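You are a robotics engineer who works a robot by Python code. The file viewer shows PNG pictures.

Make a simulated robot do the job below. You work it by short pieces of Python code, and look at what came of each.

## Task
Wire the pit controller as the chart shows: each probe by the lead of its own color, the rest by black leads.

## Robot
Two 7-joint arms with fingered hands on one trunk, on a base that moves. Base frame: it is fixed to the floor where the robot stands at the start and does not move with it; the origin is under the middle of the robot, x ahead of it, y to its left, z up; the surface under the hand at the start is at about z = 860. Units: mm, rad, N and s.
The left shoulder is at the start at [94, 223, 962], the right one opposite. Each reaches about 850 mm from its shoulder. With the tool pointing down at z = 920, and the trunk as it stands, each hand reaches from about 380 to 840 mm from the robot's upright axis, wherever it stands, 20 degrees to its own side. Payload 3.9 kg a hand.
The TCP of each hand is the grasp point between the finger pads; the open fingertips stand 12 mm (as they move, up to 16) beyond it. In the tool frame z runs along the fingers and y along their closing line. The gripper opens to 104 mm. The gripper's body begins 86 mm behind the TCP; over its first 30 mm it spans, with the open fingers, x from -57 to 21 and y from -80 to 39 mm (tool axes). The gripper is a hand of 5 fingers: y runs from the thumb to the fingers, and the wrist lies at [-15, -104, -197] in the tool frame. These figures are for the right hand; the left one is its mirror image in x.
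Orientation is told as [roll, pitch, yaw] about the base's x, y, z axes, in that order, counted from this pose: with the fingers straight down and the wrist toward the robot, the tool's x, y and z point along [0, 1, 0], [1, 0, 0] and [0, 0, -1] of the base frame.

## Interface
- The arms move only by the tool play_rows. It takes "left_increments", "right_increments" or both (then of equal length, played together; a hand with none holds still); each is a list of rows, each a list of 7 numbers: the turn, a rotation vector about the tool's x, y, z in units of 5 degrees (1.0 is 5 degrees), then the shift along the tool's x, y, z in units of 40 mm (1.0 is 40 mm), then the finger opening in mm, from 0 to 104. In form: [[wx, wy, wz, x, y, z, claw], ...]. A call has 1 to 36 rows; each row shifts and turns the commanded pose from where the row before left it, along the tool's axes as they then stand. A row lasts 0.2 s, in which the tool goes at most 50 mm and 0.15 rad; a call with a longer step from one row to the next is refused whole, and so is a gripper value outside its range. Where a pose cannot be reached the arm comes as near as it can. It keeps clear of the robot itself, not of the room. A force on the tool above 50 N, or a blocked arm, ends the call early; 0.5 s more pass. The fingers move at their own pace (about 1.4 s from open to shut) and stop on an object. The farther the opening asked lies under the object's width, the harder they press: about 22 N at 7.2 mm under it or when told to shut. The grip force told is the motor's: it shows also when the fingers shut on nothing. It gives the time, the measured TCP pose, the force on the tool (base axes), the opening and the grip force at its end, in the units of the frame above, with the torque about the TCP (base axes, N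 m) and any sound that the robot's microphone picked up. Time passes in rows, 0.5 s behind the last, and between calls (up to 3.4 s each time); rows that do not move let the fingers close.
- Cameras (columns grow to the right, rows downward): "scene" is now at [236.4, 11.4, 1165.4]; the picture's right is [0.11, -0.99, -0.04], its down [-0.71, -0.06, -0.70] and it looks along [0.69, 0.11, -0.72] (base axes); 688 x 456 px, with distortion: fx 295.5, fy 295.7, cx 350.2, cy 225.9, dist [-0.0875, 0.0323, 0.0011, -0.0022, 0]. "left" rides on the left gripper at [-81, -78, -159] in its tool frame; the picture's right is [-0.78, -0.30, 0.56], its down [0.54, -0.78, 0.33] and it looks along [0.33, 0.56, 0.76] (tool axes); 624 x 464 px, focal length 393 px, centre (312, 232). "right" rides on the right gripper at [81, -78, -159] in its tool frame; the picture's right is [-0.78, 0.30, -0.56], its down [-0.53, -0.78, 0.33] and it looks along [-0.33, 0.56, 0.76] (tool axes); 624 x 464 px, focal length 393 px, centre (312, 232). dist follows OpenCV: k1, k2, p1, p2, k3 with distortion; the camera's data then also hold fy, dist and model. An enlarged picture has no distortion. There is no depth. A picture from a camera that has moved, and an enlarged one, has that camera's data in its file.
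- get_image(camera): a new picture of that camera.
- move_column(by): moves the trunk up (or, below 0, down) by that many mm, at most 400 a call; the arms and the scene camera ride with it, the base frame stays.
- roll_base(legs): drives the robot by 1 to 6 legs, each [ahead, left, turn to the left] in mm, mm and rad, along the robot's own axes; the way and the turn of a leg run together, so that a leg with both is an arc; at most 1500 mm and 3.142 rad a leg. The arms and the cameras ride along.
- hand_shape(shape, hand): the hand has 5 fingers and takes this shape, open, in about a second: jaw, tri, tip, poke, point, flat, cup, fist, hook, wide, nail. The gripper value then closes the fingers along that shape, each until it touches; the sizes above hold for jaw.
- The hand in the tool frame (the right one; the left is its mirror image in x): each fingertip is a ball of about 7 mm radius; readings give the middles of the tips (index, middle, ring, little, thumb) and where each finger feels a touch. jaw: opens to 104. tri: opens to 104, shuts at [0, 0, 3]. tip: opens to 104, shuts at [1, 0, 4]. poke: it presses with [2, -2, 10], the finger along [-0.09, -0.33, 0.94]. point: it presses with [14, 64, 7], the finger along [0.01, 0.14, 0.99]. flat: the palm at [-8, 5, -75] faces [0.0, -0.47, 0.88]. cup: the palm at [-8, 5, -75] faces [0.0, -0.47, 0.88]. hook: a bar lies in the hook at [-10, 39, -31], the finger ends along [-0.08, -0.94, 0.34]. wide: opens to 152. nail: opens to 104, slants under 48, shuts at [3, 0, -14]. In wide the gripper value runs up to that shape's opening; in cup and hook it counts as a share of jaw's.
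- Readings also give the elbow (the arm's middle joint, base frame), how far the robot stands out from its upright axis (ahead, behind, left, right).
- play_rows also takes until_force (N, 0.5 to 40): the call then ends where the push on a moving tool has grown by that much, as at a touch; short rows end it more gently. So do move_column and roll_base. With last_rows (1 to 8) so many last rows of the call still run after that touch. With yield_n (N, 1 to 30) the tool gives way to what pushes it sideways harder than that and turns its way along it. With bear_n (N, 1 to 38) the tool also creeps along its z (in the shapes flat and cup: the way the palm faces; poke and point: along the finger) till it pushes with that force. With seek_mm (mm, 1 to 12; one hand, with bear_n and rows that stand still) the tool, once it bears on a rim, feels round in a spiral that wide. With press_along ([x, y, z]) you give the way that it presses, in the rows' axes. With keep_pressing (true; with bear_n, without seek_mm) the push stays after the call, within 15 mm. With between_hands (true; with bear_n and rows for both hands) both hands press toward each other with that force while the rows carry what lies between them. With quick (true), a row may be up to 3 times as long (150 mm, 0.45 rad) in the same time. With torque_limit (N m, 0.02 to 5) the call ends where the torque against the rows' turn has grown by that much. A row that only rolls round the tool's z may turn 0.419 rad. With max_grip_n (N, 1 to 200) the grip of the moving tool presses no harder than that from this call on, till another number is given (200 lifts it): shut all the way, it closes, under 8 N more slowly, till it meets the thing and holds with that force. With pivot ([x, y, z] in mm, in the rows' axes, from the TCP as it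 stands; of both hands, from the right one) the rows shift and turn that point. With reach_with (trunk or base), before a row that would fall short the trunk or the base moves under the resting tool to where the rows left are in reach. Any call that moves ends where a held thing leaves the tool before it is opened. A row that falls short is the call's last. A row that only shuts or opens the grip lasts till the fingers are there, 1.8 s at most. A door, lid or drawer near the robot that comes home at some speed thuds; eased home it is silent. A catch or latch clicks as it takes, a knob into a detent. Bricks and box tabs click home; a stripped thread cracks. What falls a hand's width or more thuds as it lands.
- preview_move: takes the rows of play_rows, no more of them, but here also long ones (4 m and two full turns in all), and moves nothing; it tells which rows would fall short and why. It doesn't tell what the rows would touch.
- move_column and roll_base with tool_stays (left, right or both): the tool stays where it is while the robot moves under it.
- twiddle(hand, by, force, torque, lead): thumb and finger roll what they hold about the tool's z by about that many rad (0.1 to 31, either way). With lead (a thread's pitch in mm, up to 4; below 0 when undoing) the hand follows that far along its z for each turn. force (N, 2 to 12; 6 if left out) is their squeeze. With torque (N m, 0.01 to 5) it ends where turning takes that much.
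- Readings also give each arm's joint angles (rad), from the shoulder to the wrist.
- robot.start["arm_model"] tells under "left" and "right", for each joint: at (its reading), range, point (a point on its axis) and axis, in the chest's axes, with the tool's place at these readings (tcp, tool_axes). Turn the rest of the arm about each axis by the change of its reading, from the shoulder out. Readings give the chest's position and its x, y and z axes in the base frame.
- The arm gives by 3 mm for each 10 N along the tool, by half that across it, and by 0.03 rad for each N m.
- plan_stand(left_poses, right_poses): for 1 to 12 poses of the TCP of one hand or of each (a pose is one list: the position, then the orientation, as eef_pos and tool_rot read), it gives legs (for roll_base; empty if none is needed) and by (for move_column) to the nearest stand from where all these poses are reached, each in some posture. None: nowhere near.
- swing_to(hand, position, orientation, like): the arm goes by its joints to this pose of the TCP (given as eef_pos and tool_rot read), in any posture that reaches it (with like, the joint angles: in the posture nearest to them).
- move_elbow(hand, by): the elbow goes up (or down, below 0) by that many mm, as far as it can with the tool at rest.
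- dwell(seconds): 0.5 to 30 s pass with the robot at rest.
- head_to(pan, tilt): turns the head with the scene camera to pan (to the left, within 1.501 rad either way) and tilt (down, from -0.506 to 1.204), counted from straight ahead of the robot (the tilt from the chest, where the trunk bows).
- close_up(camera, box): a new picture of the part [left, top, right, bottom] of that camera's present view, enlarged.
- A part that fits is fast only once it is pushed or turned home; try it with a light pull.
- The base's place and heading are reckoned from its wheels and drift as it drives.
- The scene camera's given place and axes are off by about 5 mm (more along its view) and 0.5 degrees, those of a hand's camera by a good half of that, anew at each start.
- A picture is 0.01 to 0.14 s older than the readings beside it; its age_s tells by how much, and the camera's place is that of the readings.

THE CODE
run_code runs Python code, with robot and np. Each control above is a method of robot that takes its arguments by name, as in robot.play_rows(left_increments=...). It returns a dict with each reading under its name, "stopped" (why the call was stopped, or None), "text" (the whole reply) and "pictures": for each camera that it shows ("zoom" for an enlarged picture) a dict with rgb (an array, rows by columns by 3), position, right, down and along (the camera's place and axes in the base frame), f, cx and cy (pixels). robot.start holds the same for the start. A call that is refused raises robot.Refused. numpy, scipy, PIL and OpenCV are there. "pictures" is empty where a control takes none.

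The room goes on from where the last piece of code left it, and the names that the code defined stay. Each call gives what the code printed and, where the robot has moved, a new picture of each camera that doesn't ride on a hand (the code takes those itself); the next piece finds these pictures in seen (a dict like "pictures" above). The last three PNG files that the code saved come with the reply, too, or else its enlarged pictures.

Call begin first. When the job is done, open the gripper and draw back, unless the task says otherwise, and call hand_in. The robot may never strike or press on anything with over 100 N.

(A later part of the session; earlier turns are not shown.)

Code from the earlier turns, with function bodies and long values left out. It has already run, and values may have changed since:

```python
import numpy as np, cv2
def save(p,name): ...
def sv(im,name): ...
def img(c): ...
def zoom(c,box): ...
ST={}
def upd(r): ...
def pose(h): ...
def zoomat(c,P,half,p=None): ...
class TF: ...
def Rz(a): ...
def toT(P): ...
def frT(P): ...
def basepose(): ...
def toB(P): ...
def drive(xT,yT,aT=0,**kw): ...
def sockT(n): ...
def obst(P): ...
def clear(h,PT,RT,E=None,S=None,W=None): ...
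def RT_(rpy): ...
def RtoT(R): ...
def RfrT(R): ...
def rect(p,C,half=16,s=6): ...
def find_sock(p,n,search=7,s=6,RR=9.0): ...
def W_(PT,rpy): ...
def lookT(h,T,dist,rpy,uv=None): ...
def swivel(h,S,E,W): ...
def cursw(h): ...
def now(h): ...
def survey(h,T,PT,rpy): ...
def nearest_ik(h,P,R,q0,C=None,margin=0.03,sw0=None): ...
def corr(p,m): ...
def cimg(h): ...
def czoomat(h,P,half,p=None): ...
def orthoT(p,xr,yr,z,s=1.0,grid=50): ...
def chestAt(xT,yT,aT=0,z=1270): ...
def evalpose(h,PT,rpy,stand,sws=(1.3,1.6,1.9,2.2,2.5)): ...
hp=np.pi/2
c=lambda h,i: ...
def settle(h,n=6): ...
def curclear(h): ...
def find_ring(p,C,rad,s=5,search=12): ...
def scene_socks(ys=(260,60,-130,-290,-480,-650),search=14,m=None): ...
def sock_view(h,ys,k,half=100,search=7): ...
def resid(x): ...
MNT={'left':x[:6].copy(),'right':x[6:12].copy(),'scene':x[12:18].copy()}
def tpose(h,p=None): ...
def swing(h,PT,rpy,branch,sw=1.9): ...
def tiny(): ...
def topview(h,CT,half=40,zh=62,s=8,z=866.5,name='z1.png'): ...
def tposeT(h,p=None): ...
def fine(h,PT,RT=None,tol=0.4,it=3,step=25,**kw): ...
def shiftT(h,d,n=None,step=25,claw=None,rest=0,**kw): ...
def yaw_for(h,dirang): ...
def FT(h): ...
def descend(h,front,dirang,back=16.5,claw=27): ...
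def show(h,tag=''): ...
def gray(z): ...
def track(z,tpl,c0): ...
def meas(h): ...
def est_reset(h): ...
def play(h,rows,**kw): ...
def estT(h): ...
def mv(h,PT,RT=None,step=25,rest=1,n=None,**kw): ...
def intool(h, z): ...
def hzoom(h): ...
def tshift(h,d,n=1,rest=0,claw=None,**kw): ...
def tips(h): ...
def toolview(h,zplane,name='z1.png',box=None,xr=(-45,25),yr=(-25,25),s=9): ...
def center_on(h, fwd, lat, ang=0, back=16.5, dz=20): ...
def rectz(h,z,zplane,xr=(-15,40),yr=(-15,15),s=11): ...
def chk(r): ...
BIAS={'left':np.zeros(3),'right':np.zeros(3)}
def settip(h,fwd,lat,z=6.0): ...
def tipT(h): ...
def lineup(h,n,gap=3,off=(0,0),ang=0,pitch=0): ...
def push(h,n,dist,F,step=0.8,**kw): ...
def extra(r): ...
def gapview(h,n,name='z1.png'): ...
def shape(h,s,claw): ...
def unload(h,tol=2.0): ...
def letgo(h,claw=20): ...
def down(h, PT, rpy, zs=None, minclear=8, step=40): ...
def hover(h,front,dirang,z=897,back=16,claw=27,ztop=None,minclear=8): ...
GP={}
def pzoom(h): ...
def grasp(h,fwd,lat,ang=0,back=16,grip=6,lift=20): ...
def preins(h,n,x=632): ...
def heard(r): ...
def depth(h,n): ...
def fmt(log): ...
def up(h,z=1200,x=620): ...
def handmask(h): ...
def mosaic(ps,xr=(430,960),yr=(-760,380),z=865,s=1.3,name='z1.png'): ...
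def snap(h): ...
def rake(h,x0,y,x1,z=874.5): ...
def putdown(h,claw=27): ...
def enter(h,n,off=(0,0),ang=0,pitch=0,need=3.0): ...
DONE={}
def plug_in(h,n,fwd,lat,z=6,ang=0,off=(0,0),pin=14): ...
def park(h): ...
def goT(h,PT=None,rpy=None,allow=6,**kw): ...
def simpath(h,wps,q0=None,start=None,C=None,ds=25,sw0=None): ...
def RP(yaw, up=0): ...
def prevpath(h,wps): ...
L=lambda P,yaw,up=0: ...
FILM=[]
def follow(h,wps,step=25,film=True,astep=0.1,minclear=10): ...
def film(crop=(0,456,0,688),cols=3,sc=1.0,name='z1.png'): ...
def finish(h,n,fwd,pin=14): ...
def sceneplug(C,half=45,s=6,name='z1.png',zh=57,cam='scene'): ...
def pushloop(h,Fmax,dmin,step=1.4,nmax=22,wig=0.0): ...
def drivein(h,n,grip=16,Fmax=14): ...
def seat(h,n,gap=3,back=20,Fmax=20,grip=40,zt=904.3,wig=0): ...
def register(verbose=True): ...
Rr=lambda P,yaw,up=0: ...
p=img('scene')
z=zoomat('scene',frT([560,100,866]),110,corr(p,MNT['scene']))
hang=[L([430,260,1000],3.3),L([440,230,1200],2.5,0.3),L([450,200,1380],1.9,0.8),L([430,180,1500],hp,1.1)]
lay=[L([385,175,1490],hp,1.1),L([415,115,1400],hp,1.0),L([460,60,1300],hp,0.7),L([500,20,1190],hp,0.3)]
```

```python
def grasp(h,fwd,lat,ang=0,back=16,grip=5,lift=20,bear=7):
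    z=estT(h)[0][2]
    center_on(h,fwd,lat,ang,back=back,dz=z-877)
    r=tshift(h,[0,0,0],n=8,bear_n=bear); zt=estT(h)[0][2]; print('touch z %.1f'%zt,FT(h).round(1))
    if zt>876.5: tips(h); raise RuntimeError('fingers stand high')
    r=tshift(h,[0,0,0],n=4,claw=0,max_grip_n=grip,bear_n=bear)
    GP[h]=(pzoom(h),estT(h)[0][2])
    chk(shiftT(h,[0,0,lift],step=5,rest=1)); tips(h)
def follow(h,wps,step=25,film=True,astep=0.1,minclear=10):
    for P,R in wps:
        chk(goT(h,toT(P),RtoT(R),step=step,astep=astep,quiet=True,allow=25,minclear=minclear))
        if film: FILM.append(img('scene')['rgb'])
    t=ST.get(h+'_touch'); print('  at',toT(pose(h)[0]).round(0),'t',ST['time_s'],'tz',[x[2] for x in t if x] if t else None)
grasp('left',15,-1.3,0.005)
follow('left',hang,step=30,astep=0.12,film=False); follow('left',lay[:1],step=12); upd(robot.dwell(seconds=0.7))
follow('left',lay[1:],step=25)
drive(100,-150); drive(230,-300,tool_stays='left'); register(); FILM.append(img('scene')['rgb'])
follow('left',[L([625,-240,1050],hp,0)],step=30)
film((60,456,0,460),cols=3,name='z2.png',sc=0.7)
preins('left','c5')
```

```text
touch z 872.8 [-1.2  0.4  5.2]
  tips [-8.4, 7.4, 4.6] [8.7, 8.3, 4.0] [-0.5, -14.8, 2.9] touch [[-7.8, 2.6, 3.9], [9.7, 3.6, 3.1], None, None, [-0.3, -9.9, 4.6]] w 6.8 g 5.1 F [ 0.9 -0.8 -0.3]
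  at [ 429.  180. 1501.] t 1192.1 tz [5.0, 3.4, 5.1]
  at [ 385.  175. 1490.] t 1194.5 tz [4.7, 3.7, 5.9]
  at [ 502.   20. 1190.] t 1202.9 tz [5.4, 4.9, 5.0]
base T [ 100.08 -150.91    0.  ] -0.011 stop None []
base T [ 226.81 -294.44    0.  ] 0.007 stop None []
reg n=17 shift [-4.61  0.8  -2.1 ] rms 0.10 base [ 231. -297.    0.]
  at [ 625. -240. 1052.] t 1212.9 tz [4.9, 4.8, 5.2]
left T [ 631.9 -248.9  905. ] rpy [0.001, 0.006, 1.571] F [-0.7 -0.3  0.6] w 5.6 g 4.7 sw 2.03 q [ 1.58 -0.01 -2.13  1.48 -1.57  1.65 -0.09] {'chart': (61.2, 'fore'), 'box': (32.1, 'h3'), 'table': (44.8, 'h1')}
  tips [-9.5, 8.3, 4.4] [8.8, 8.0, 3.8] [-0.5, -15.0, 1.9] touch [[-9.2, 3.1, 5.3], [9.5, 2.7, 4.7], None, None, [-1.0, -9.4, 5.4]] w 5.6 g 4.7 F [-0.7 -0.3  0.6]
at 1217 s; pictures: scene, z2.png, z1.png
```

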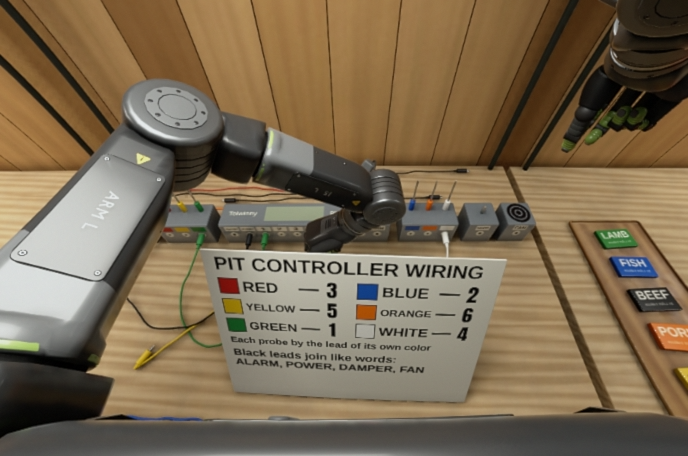

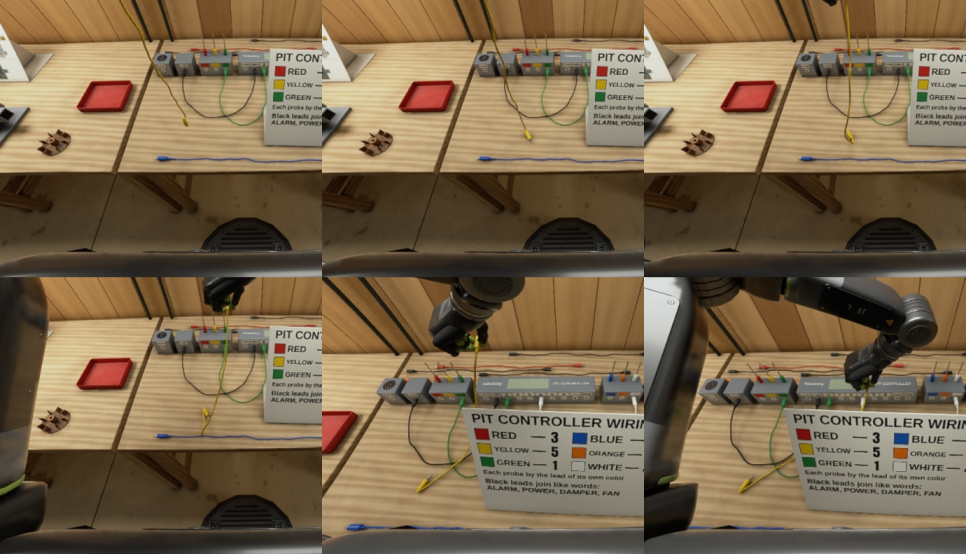

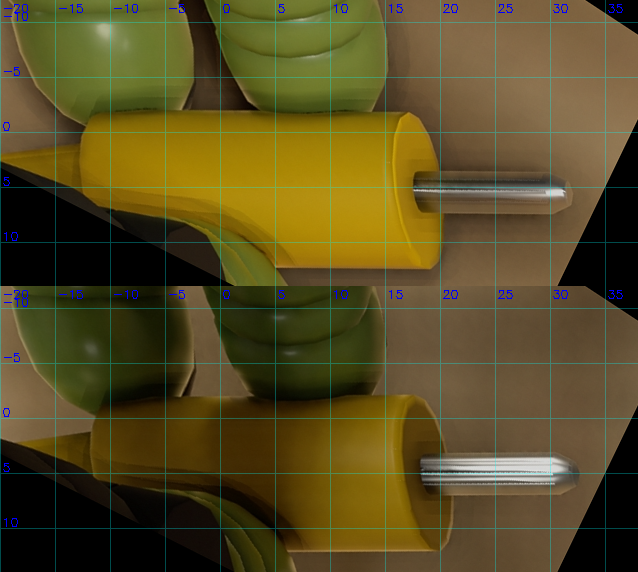

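```python
def enter(h,n,off=(0,0),ang=0,pitch=0,need=3.0):
    lineup(h,n,gap=2.0,off=off,ang=ang,pitch=pitch); log=[]
    for i in range(9):
        r=shiftT(h,[1.3,0,0],n=2,rest=1); F=FT(h); d=depth(h,n); log.append((d,F[0]))
        if r['stopped']: return False
        if F[0]<-4.0 or (d>need+1 and i>3): break
    print('enter',n,off,fmt(log),F.round(1))
    return d>need-0.7 and i>=4
plug_in('left','c5',32.5,5.0,6.6,ang=0.0)
```

```text
enter c5 (0, 0) -1.9:-0 0.1:-0 -0.2:-0 1.5:-0 2.4:-1 4.1:-3 [-3.1 -0.3 -0.6]
  >> ['heard: snap']
  push 27.5:-3,0,0 27.1:-4,1,0 24.3:-5,-1,2 23.3:-6,-0,1 23.2:-7,0,1 22.3:-9,-0,0 21.4:-9,0,-0 20.5:-11,1,1 19.1:-12,1,1 17.1:-11,0,2 17.2:-11,0,1 16.7:-15,-1,-0 snap 3
  tips [-1.0, 9.8, 3.8] [9.0, -3.1, -54.1] [-0.3, -10.7, 2.4] touch [[-0.6, 7.2, 2.4], None, None, None, [0.3, -6.6, 0.6]] w 7.0 g 22.3 F [-0.6 -2.5 -0.7]
  push 20.2:-2,-0,-0 19.4:-6,-1,-0 19.2:-9,-0,-0 18.9:-11,-1,1 18.5:-12,2,1 18.6:-14,0,-1 18.8:-16,0,-0 18.4:-18,0,-0 snap 0
at 1268 s; pictures: scene, z1.png
```

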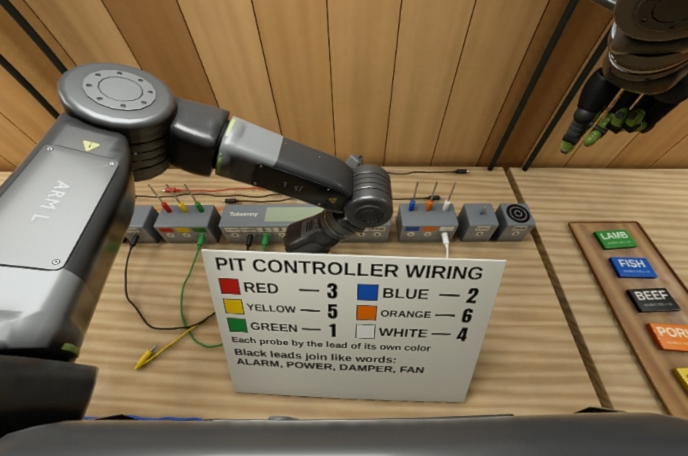

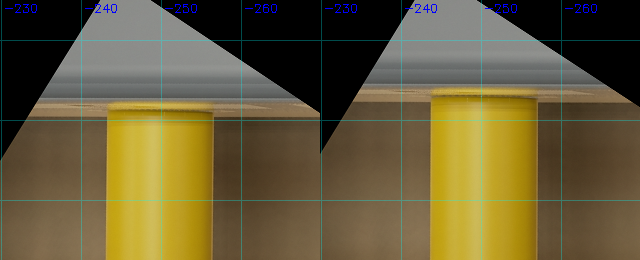

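```python
def finish(h,n,fwd,pin=14):
    d,sn=drivein(h,n); gap=d-(fwd-pin)+1.5
    if gap>pin-2.5 and not sn: print('too shallow',gap); return False
    letgo(h); im,p=gapview(h,n,None); ims=[im[:260,80:400]]; s=0
    if not sn:
        s=seat(h,n,gap=gap,back=21,Fmax=21)
        if s>=0: letgo(h)
        else: shiftT(h,[0,0,30],step=10)
        im2,p=gapview(h,n,None); ims.append(im2[:260,80:400])
    sv(np.hstack(ims),'z1.png'); DONE[n]=max(s,sn)
    return DONE[n]
up('left'); shape('left','tri',27); goT('left',[640,-50,1200],[0,0,hp],quiet=True)
drive(60,-100); register()
sceneplug([405,85])
```

```text
base T [  65.37 -102.93    0.  ] -0.005 stop None []
reg n=6 shift [ 2.67 -1.23 -0.88] rms 0.20 base [  63. -102.    0.]
at 1279 s; pictures: scene, z1.png
```

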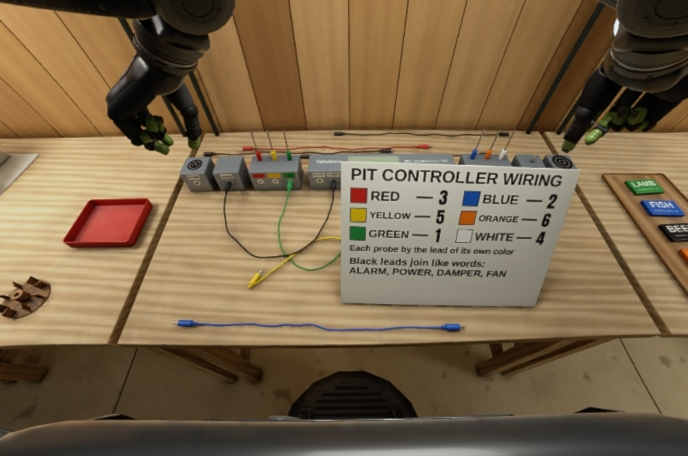

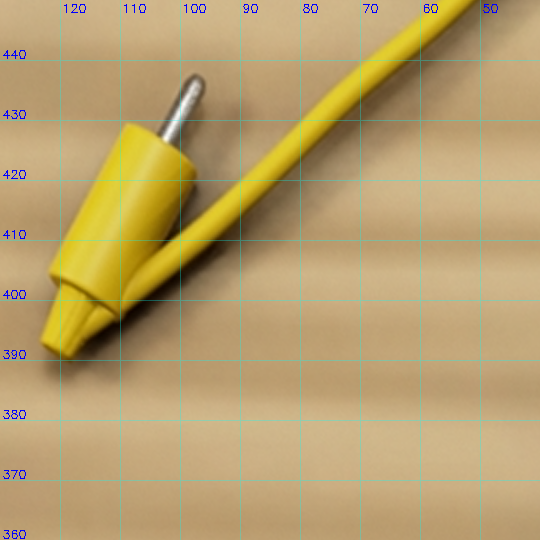

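```python
drive(0,-180); register()
hover('left',[425,103.4],-0.472,ztop=1050)
p=img('left'); save(zoom('left',[270,220,450,354]),'z2.png')
```

```text
base T [  -3.92 -181.      0.  ] -0.002 stop None []
reg n=7 shift [ 0.5   0.48 -2.12] rms 0.27 base [  -4. -183.    0.]
left T [411.3 109.7 897.3] rpy [-0.002, 0.003, 1.099] F [-0.3 -0.1  0.7] w 26.8 g 0.1 sw 1.96 q [ 1.54  0.78 -2.17  1.95 -2.3   1.5  -0.65] {'chart': (62.6, 'h23'), 'table': (37.2, 'h0')}
at 1287 s; pictures: scene, z1.png, z2.png
```

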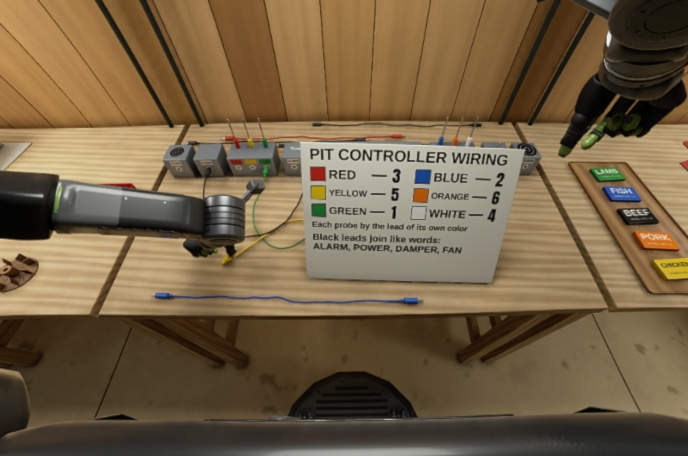

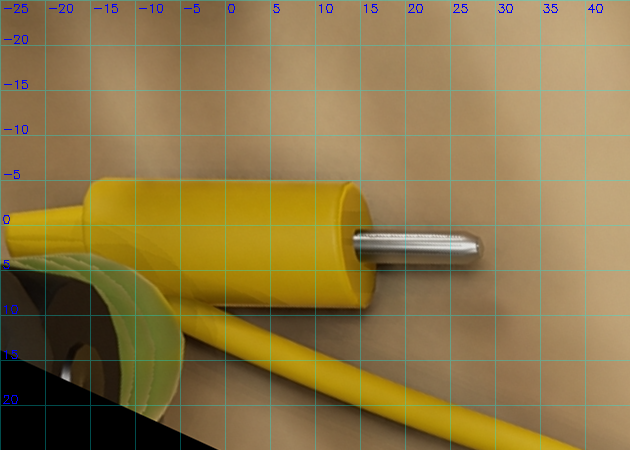

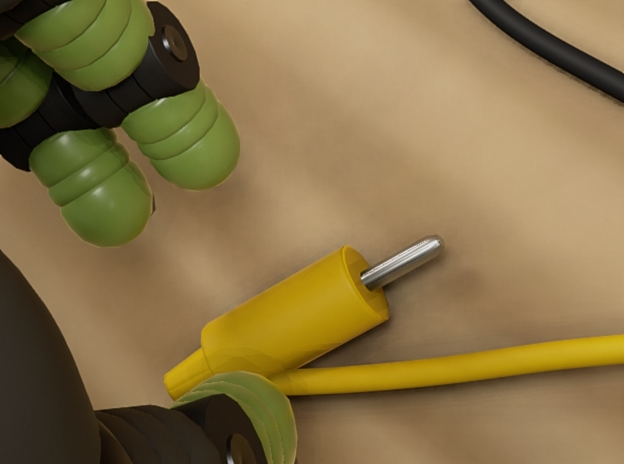

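```python
grasp('left',14.5,0.2,0.015,lift=40)
chk(goT('left',[440,150,930],[0,0,2.3],step=15,astep=0.12,quiet=True)); FILM.append(zoomat('scene',frT([440,110,880]),90)['rgb'])
chk(goT('left',[470,180,930],[0,0,3.3],step=15,astep=0.12,quiet=True)); FILM.append(zoomat('scene',frT([440,110,880]),90)['rgb']); tips('left')
film(cols=2,sc=0.8)
```

```text
touch z 871.6 [-0.1  0.4  6.8]
  tips [-8.9, 7.7, 3.8] [8.9, 7.6, 4.8] [0.1, -16.1, 3.9] touch [[-9.8, 2.0, 4.2], [8.9, 2.1, 4.3], None, None, [-0.2, -9.5, 3.6]] w 3.9 g 4.6 F [ 0.  -0.6  0.4]
  tips [-8.9, 7.7, 3.8] [8.9, 7.6, 4.8] [0.8, -15.9, 4.1] touch [[-8.9, 2.7, 3.8], [9.2, 1.7, 4.4], None, None, [0.1, -9.9, 4.2]] w 3.9 g 4.6 F [ 0.2  0.5 -0.2]
at 1300 s; pictures: scene, z1.png
```

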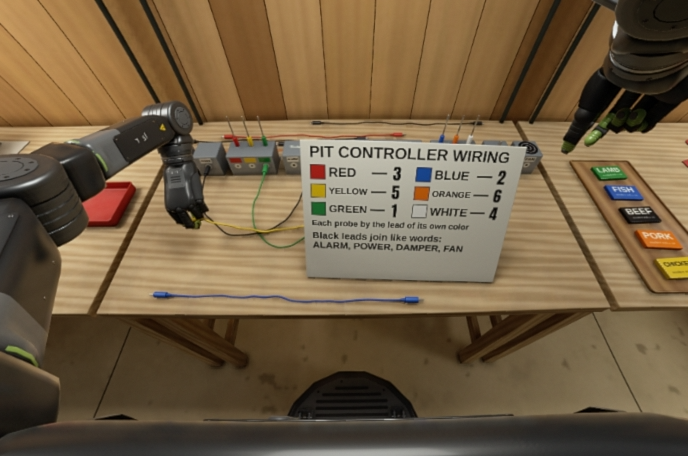

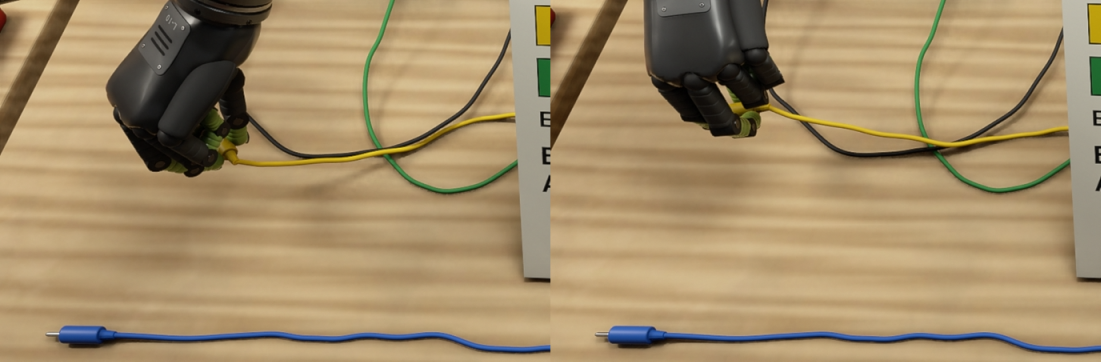

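```python
chk(goT('left',[520,130,950],[0,0,2.5],step=25,astep=0.12,quiet=True))
drive(210,-80,tool_stays='left'); register()
preins('left','yellow')
```

```text
base T [207.98 -81.7    0.  ] 0.004 stop None []
reg n=15 shift [-2.49 -1.31  0.68] rms 0.10 base [211. -80.   0.]
left T [631.4  93.7 905.8] rpy [0.0, 0.003, 1.576] F [-0.4 -0.1  0.3] w 3.9 g 5.1 sw 1.97 q [ 1.57  0.35 -2.12  1.67 -1.76  1.66 -0.2 ] {'box': (32.8, 'h3'), 'needle': (34.5, 'h23'), 'table': (45.7, 'h0')}
  tips [-8.9, 7.7, 3.8] [8.9, 7.6, 4.8] [0.8, -15.9, 4.1] touch [[-9.1, 1.8, 3.5], [8.4, 1.5, 3.7], None, None, [0.1, -10.0, 3.7]] w 3.9 g 5.1 F [-0.4 -0.1  0.3]
at 1313 s; pictures: scene, z1.png
```

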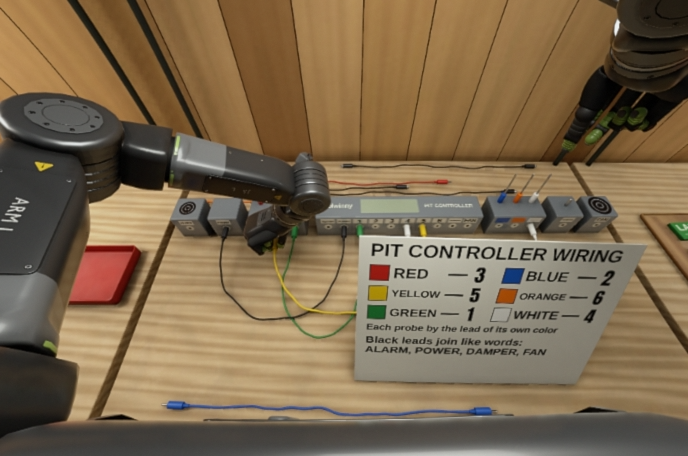

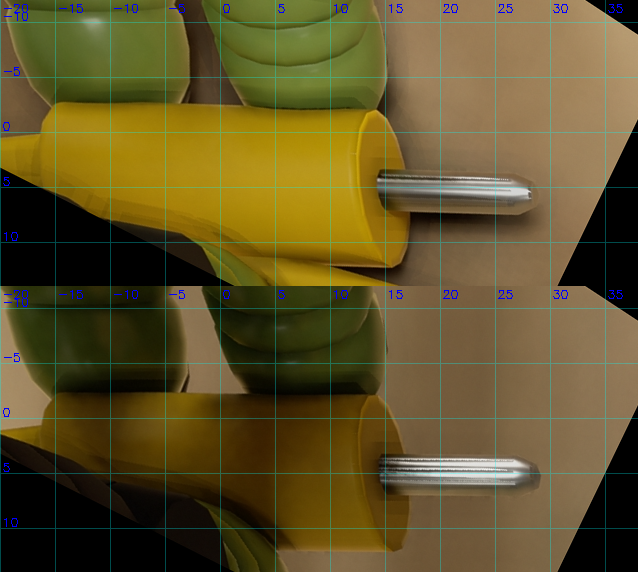

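```python
plug_in('left','yellow',29.3,5.4,5.5,ang=0.005)
```

```text
enter yellow (0, 0) -2.5:-0 -0.4:1 0.4:-3 0.4:-4 [-4.   1.3 -0.7]
at 1318 s; pictures: scene, z1.png
```

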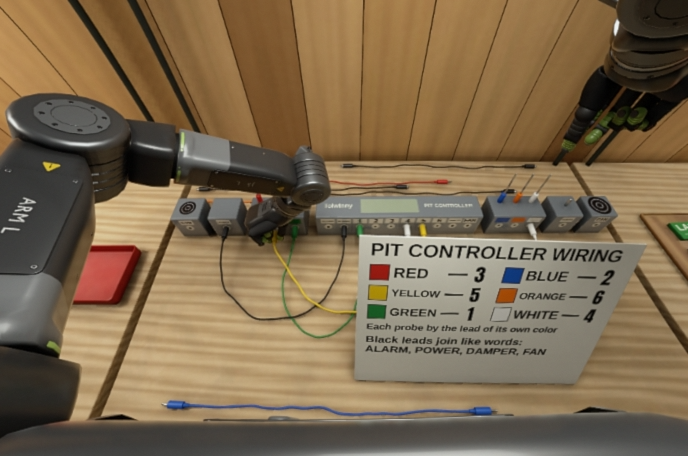

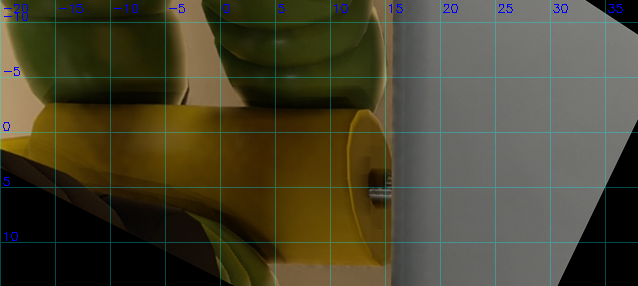

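```python
z=czoomat('scene',frT(sockT('yellow')),57)
im,ok=rect(z,sockT('yellow'),half=30,s=8); 
for k in range(-3,4): cv2.line(im,(240+k*80,0),(240+k*80,8),(0,255,255),1)
cv2.drawMarker(im,(240,240),(0,255,255),0,12,1); sv(im,'z1.png'); save(z,'z2.png')
```

```text
at 1318 s; pictures: z1.png, z2.png
```

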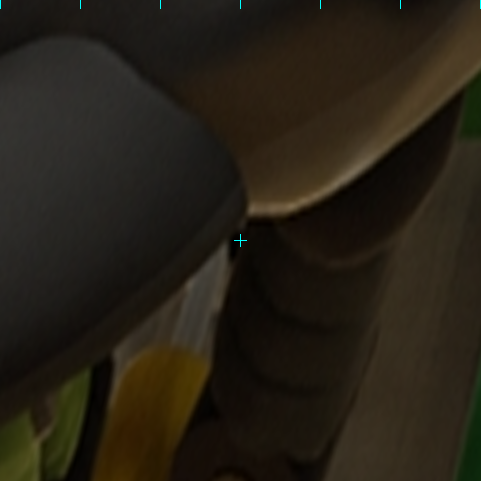

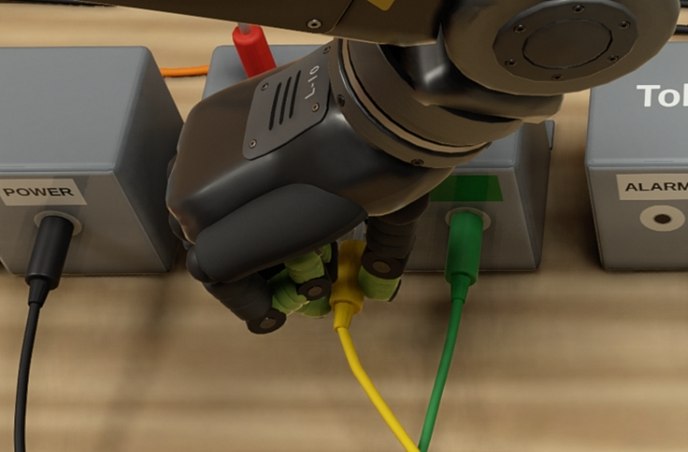

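```python
shiftT('left',[-7,0,0],n=3,rest=1)
BIAS['left']=np.array([0,-1.0,0]); BIAS['right']=np.array([0,0.7,0])
plug_in('left','yellow',28.6,5.4,5.5,ang=0.005,off=(-0.8,0))
```

```text
enter yellow (-0.8, 0) -0.5:0 0.0:0 1.9:-2 2.5:-2 2.6:-3 4.0:-4 [-4.3  0.7 -0.4]
  push 22.6:-3,-1,0 22.5:-5,2,-2 20.9:-6,1,0 20.9:-8,0,-1 20.2:-9,0,1 18.5:-9,0,-1 18.4:-12,0,0 16.7:-14,-0,-0 snap 0
  tips [-0.6, 9.6, 3.8] [8.5, -2.6, -52.3] [0.7, -11.7, 1.4] touch [[-1.4, 4.6, 4.5], None, None, None, [-0.4, -7.0, 3.0]] w 6.9 g 22.3 F [0.9 1.1 0. ]
  >> ['heard: snap']
  push 23.5:-2,0,0 22.8:-5,1,1 22.6:-6,0,1 22.2:-8,0,0 21.1:-9,1,-0 20.8:-11,1,1 20.5:-11,1,-1 snap 3
at 1363 s; pictures: scene, z1.png
```

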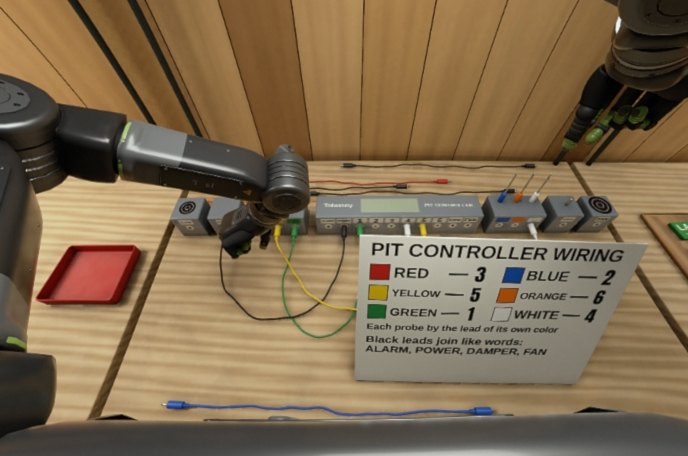

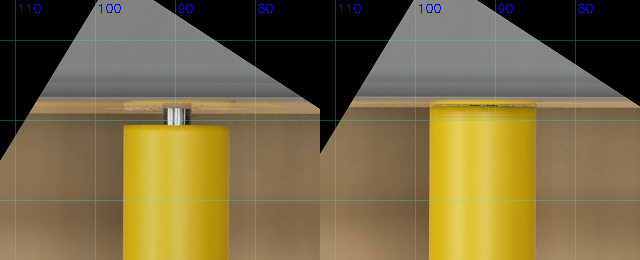

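```python
up('left'); shape('left','tri',27); goT('left',[620,120,1230],[0,0,1.0],quiet=True)
drive(222,-360,0); drive(222,-360,-0.35,until_force=15); register(); now('left'); now('right')
goT('left',[790,-300,1200],[0,0,0.2],quiet=True)
goT('left',[850,-260,1100],[0,0,0])
upd(robot.dwell(seconds=0.5)); p=cimg('left'); sv(orthoT(p,(760,960),(-560,-180),865.7,2.8),'z1.png')
```

```text
base T [ 223.56 -355.46    0.  ] -0.001 stop None []
base T [ 218.84 -360.39    0.  ] -0.354 stop None []
reg n=14 shift [-1.74  4.26  4.18] rms 0.10 base [ 220. -363.    0.]
left T [ 671.6 -319.1 1229.2] rpy [-0.008, 0.0, 0.644] F [-1.1  1.4  0.1] w 24.1 g 0.1 sw 2.08 q [ 2.4   0.6  -2.02  2.   -1.46  1.77 -0.96] {}
right T [ 470.  -784.9 1229.1] rpy [-0.007, 0.002, -1.361] F [0.1 0.7 0.5] w 27.9 g 0.1 sw 1.91 q [ 2.55  0.92 -2.17  2.13 -1.58  1.78 -1.16] {}
left T [ 850.7 -256.8 1099.7] rpy [-0.005, -0.002, 0.003] F [-0.7  0.3 -0.3] w 24.1 g 0.1 sw 1.92 q [ 2.06  0.9  -2.17  1.7  -1.93  1.07 -1.86] {'wall': (57.4, 'h3')}
at 1382 s; pictures: scene, z1.png
```

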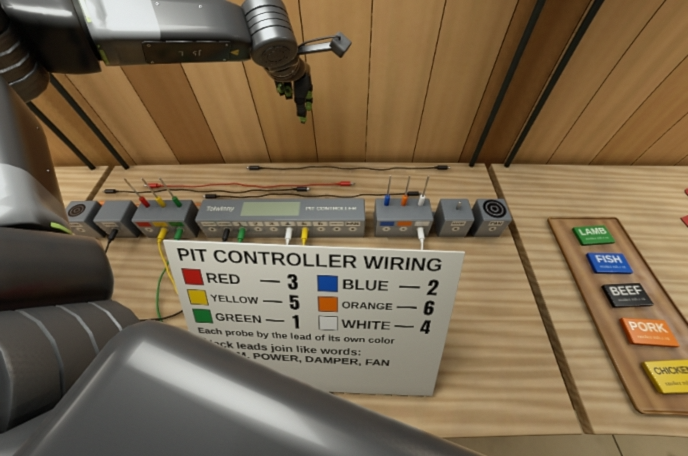

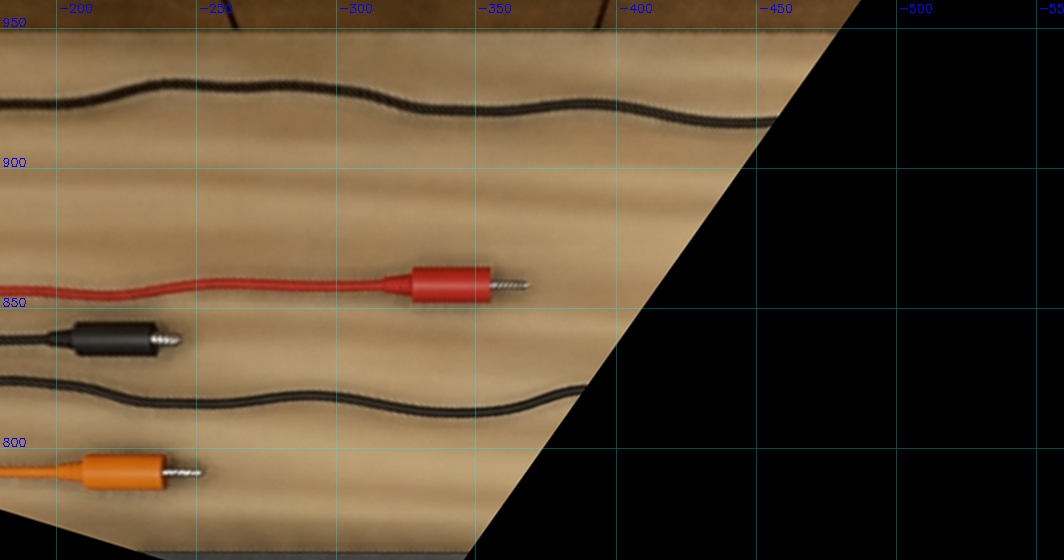

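```python
hover('left',[858.5,-355],-hp)
wps=[L([865,-330,960],0),L([872,-280,1200],0.4,0.4),L([875,-220,1400],1.1,1.0),L([875,-180,1560],hp,1.4)]
print(simpath('left',wps)); print(prevpath('left',wps))
```

```text
left T [ 858.3 -340.6  897.8] rpy [-0.005, 0.003, -0.0] F [ 0.8 -0.2 -0.6] w 24.1 g 0.0 sw 2.03 q [ 1.56  0.6  -2.13  1.41 -2.27  0.88 -1.51] {'chart': (70.6, 'upper'), 'box': (70.5, 'h14'), 'needle': (35.1, 'h23'), 'table': (37.7, 'h0'), 'wall': (49.6, 'h2')}
{'ok': True, 'jump': 0.1, 'q2': 0.85, 'q': array([ 2.62,  0.62, -2.19,  1.45, -2.25,  1.68, -0.3 ]), 'sw': 2.05, 'dsw': 0.03, 'worst': {'box': (78.0, 'h13'), 'needle': (51.3, 'h23'), 'table': (58.4, 'h0'), 'wall': (40.0, 'h3'), 'lamp': (36.7, 'h23')}}
every row is in reach
at 1388 s; pictures: scene, z1.png
```

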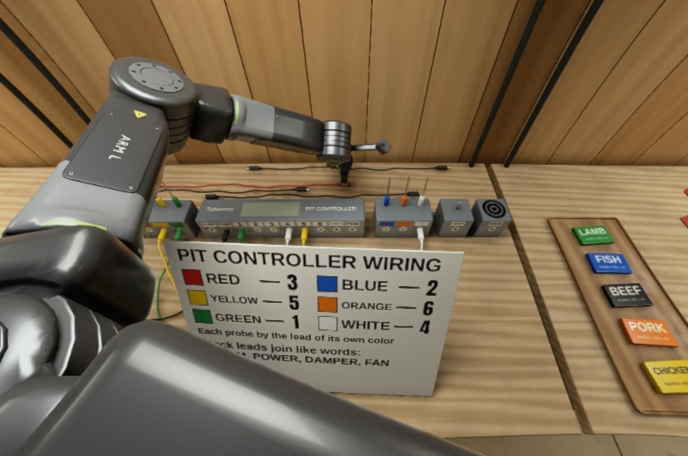

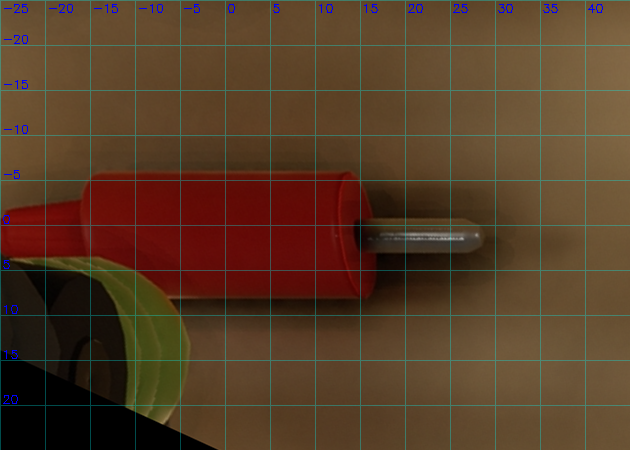

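```python
def drivepath(pts,**kw):
    o,a=basepose(); legs=[]
    for x,y,aT in pts:
        t=frT([x,y,0]); d=Rz(a).T@(t-o); da=TF.a+aT-a
        if np.linalg.norm(d[:2])>15: legs.append([float(d[0]),float(d[1]),0]); o=t
        if abs(da)>0.02: legs.append([0,0,float(da)]); a+=da
    r=upd(robot.roll_base(legs=legs,**kw)); o,a=basepose(); print('base T',toT(o).round(0),round(a-TF.a,3),'t',ST['time_s'],extra(r)); chk(r)
grasp('left',14.6,-0.8,0.0,back=16.5)
follow('left',wps,step=28,astep=0.12,film=False); FILM.append(img('scene')['rgb'])
drivepath([(-60,-363,-0.35),(-60,-163,0)]); FILM.append(img('scene')['rgb']); now('left')
lay=[L([400,260,1490],hp,1.1),L([449,173,1425],hp,1.0),L([498,86,1380],hp,0.9),L([547,0,1310],hp,0.75)]
print(simpath('left',lay)); tips('left')
film((0,456,0,560),cols=2,sc=0.7)
```

```text
touch z 871.6 [ 0.1 -1.2  3.8]
  tips [-9.1, 11.2, 4.4] [7.9, 10.8, 3.9] [-0.6, -11.7, 2.9] touch [[-9.2, 5.6, 3.4], [7.4, 4.8, 3.8], None, None, [0.7, -6.1, 4.2]] w 5.6 g 4.2 F [-0.6  0.4 -0.5]
  at [ 876. -179. 1561.] t 1401.9 tz [5.3, 3.8, 5.2]
base T [ -61. -167.    0.] 0.004 t 1407.1 []
left T [ 491.3  234.2 1559.9] rpy [-1.395, 0.001, 1.921] F [ 0.3  0.2 -0.4] w 5.7 g 4.7 sw 1.83 q [ 2.47  0.68 -1.94  1.45 -2.41  1.78 -0.4 ] {}
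{'ok': True, 'jump': 0.11, 'q2': 1.03, 'q': array([ 2.03,  0.34, -1.7 ,  1.39, -2.1 ,  1.88, -0.47]), 'sw': 1.82, 'dsw': 0.19, 'worst': {}}
  tips [-8.3, 11.0, 3.6] [9.4, 10.9, 4.1] [0.2, -12.2, 3.1] touch [[-9.0, 6.3, 4.5], [9.3, 5.9, 3.8], None, None, [-0.1, -5.6, 4.7]] w 5.7 g 4.7 F [ 0.3  0.2 -0.4]
at 1408 s; pictures: scene, z1.png
```

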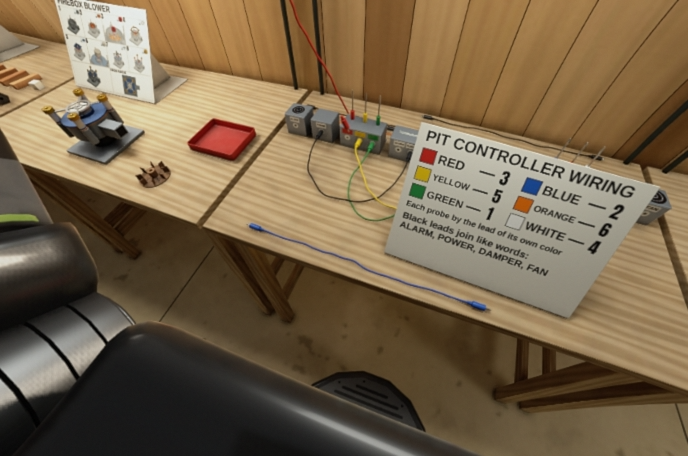

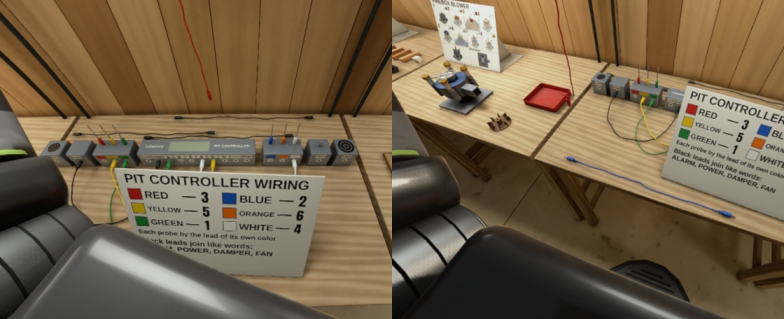

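```python
def laydown(h,wps):
    follow(h,wps[:1],step=12,film=False); upd(robot.head_to(pan=0,tilt=0.95)); upd(robot.dwell(seconds=1.0))
    P,R=wps[0]; follow(h,[(P-[0,0,42],R)],step=8)
    follow(h,wps[1:],step=25)
laydown('left',lay)
drivepath([(150,-220,0)],tool_stays='left')
follow('left',[L([596,-88,1210],hp,0.4)],step=30)
drivepath([(228,-260,0)],tool_stays='left'); register()
follow('left',[L([625,-165,1050],hp,0)],step=30)
film((60,456,0,460),cols=3,name='z2.png',sc=0.7)
preins('left','c3')
```

```text
at [ 403.  261. 1490.] t 1414.2 tz [4.9, 4.4, 5.4]
  at [ 398.  259. 1448.] t 1418.8 tz [4.1, 4.1, 4.8]
  at [ 548.   -2. 1310.] t 1425.9 tz [5.3, 5.5, 4.9]
base T [ 154. -218.    0.] -0.004 t 1431.7 []
  at [ 596.  -90. 1211.] t 1433.2 tz [4.3, 4.8, 4.7]
base T [ 223. -259.    0.] -0.002 t 1436.0 []
reg n=15 shift [-0.07 -3.19 -6.22] rms 0.09 base [ 224. -258.    0.]
  at [ 626. -165. 1049.] t 1438.6 tz [5.3, 3.7, 5.4]
left T [ 632.4 -173.5  904.8] rpy [-0.001, -0.0, 1.576] F [ 0.2 -0.1 -0.1] w 6.6 g 5.1 sw 2.01 q [ 1.56  0.08 -2.14  1.52 -1.63  1.64 -0.1 ] {'chart': (56.1, 'fore'), 'box': (31.8, 'h3'), 'table': (44.8, 'h0')}
  tips [-8.7, 11.0, 3.9] [9.3, 11.0, 3.8] [-1.0, -12.2, 3.5] touch [[-9.1, 5.7, 5.1], [8.4, 5.1, 3.6], None, None, [0.1, -5.4, 5.3]] w 6.6 g 5.1 F [ 0.2 -0.1 -0.1]
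at 1443 s; pictures: scene, z2.png, z1.png
```

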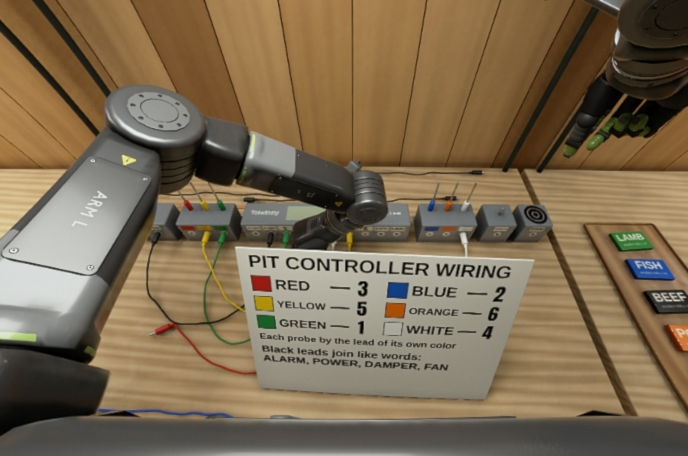

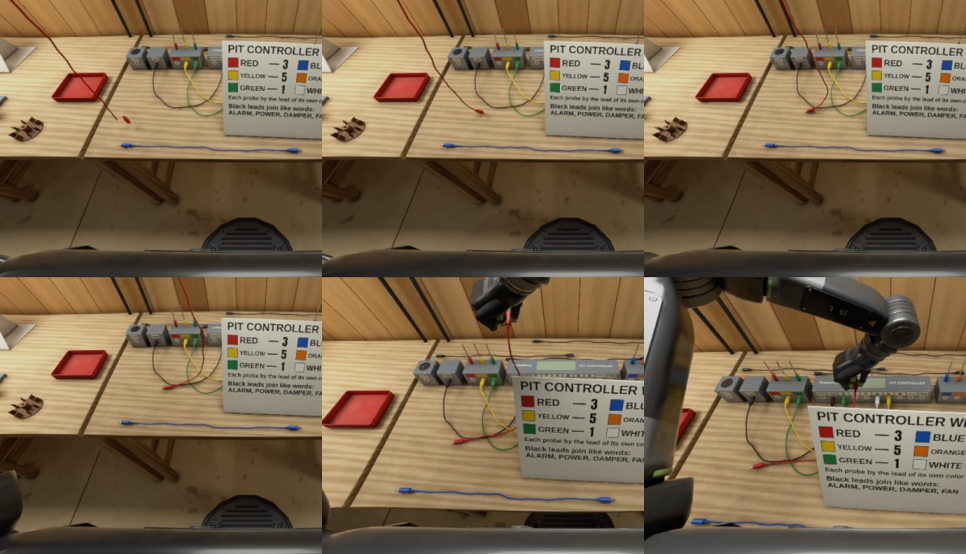

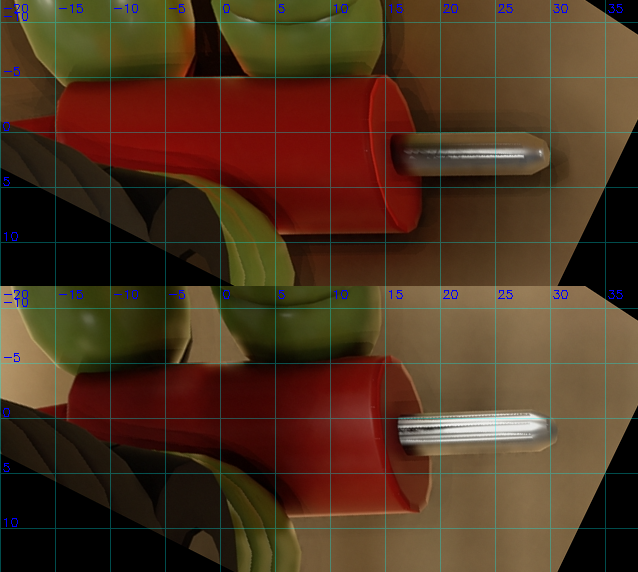

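```python
plug_in('left','c3',30.5,1.1,6.3,ang=-0.025)
```

```text
enter c3 (0, 0) -0.6:0 0.9:-0 2.1:-0 1.8:-1 3.8:-2 4.9:-4 [-4.1  0.9  0.7]
  push 25.4:-5,1,1 25.5:-6,0,0 22.7:-7,0,2 21.8:-8,0,2 21.3:-9,-1,1 20.0:-11,1,0 18.9:-11,1,0 18.5:-13,1,2 17.6:-13,-1,-1 17.4:-18,1,2 snap 0
  tips [-2.3, 10.1, 3.6] [8.4, -2.3, -53.8] [0.2, -10.1, 2.2] touch [[-2.5, 6.2, 4.7], None, None, None, [-0.5, -6.5, 3.8]] w 7.8 g 22.2 F [-1.2 -1.1  0.6]
  >> ['heard: snap']
  push 22.3:-2,-1,-1 21.7:-6,2,2 21.9:-6,1,1 21.7:-9,1,1 20.0:-9,0,1 18.7:-11,1,1 18.4:-12,-1,0 snap 3
at 1489 s; pictures: scene, z1.png
```

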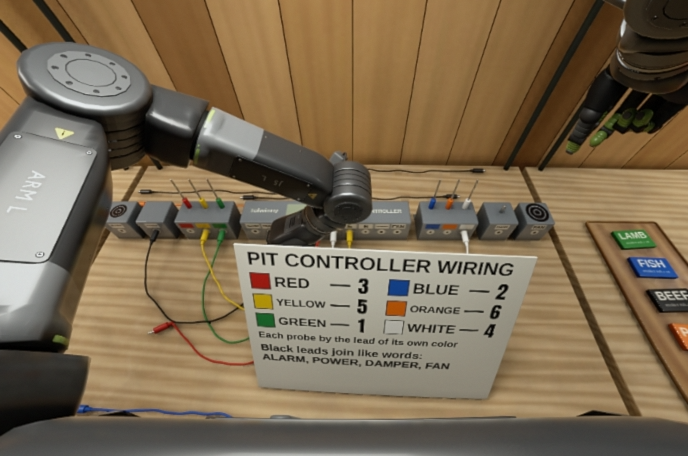

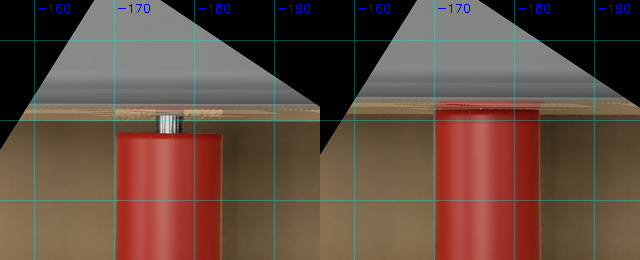

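```python
up('left'); shape('left','tri',27); goT('left',[640,-30,1200],[0,0,hp],quiet=True)
drivepath([(190,-60,0)]); register()
sceneplug([468,115],half=55,s=5)
```

```text
base T [189. -58.   0.] 0.008 t 1498.5 []
reg n=13 shift [ 0.38 -1.4  -0.64] rms 0.10 base [189. -57.   0.]
at 1500 s; pictures: scene, z1.png
```

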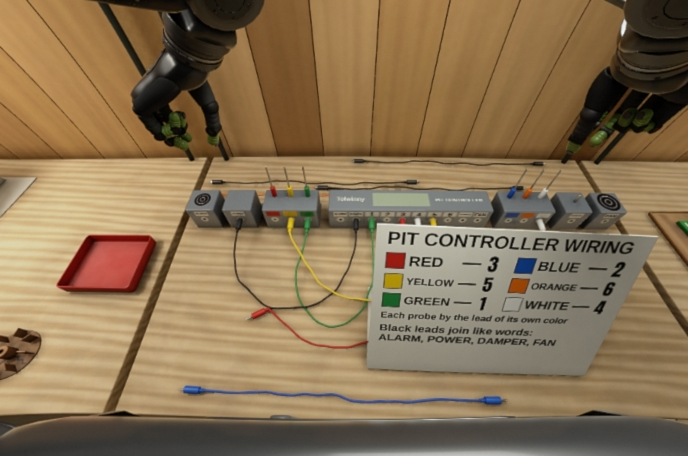

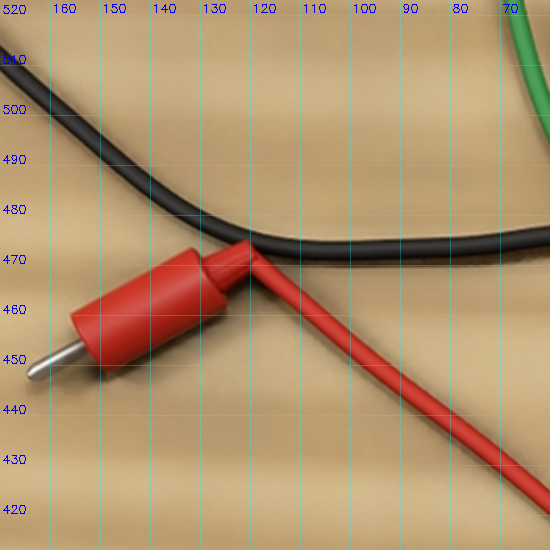

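```python
hover('left',[454.3,152.3],2.078,ztop=1080,claw=24);
```

```text
left T [462.7 137.1 897.8] rpy [-0.002, 0.005, -2.641] F [-0.2 -0.1 -0.5] w 22.9 g 0.1 sw 1.98 q [ 1.57  0.82 -2.18  1.89 -1.05  1.08  1.25] {'table': (37.6, 'h0')}
at 1508 s; pictures: scene, z1.png
```

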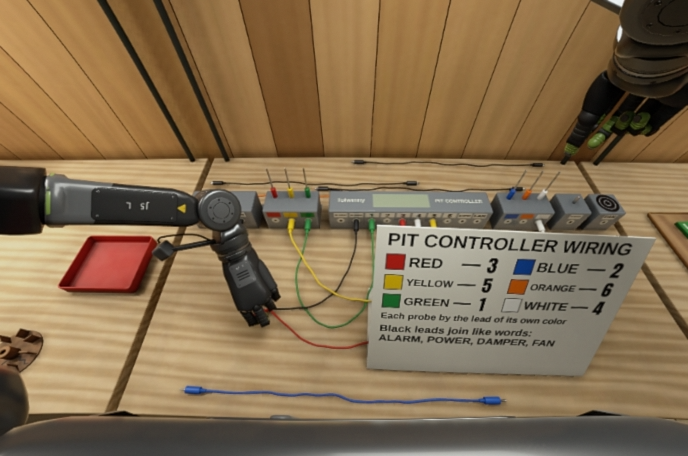

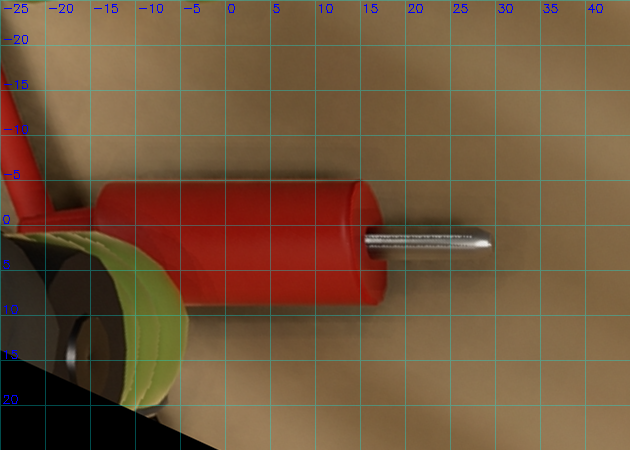

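```python
grasp('left',15.7,-1.0,0.0,back=16.5,lift=40)
chk(goT('left',[540,140,950],[0,0,2.4],step=25,astep=0.12,quiet=True))
preins('left','red')
```

```text
touch z 872.2 [-0.3  0.8  6.2]
  tips [-9.5, 8.2, 4.9] [7.7, 7.8, 4.1] [-0.6, -15.2, 3.9] touch [[-9.1, 3.1, 4.5], [8.0, 2.6, 4.2], None, None, [-1.4, -9.3, 4.8]] w 2.8 g 5.4 F [-0.6  0.4 -0.5]
left T [632.8 133.1 907. ] rpy [-0.005, 0.003, 1.57] F [-0.3 -0.5 -0.3] w 3.1 g 5.3 sw 2.09 q [ 1.63  0.33 -2.21  1.6  -1.73  1.56 -0.27] {'box': (31.3, 'h3'), 'needle': (20.8, 'h23'), 'table': (46.9, 'h0')}
  tips [-9.5, 8.2, 4.9] [7.7, 8.1, 4.4] [-0.6, -15.2, 3.9] touch [[-9.3, 2.9, 4.3], [8.7, 3.0, 4.8], None, None, [-0.9, -9.2, 4.8]] w 3.1 g 5.3 F [-0.3 -0.5 -0.3]
at 1522 s; pictures: scene, z1.png
```

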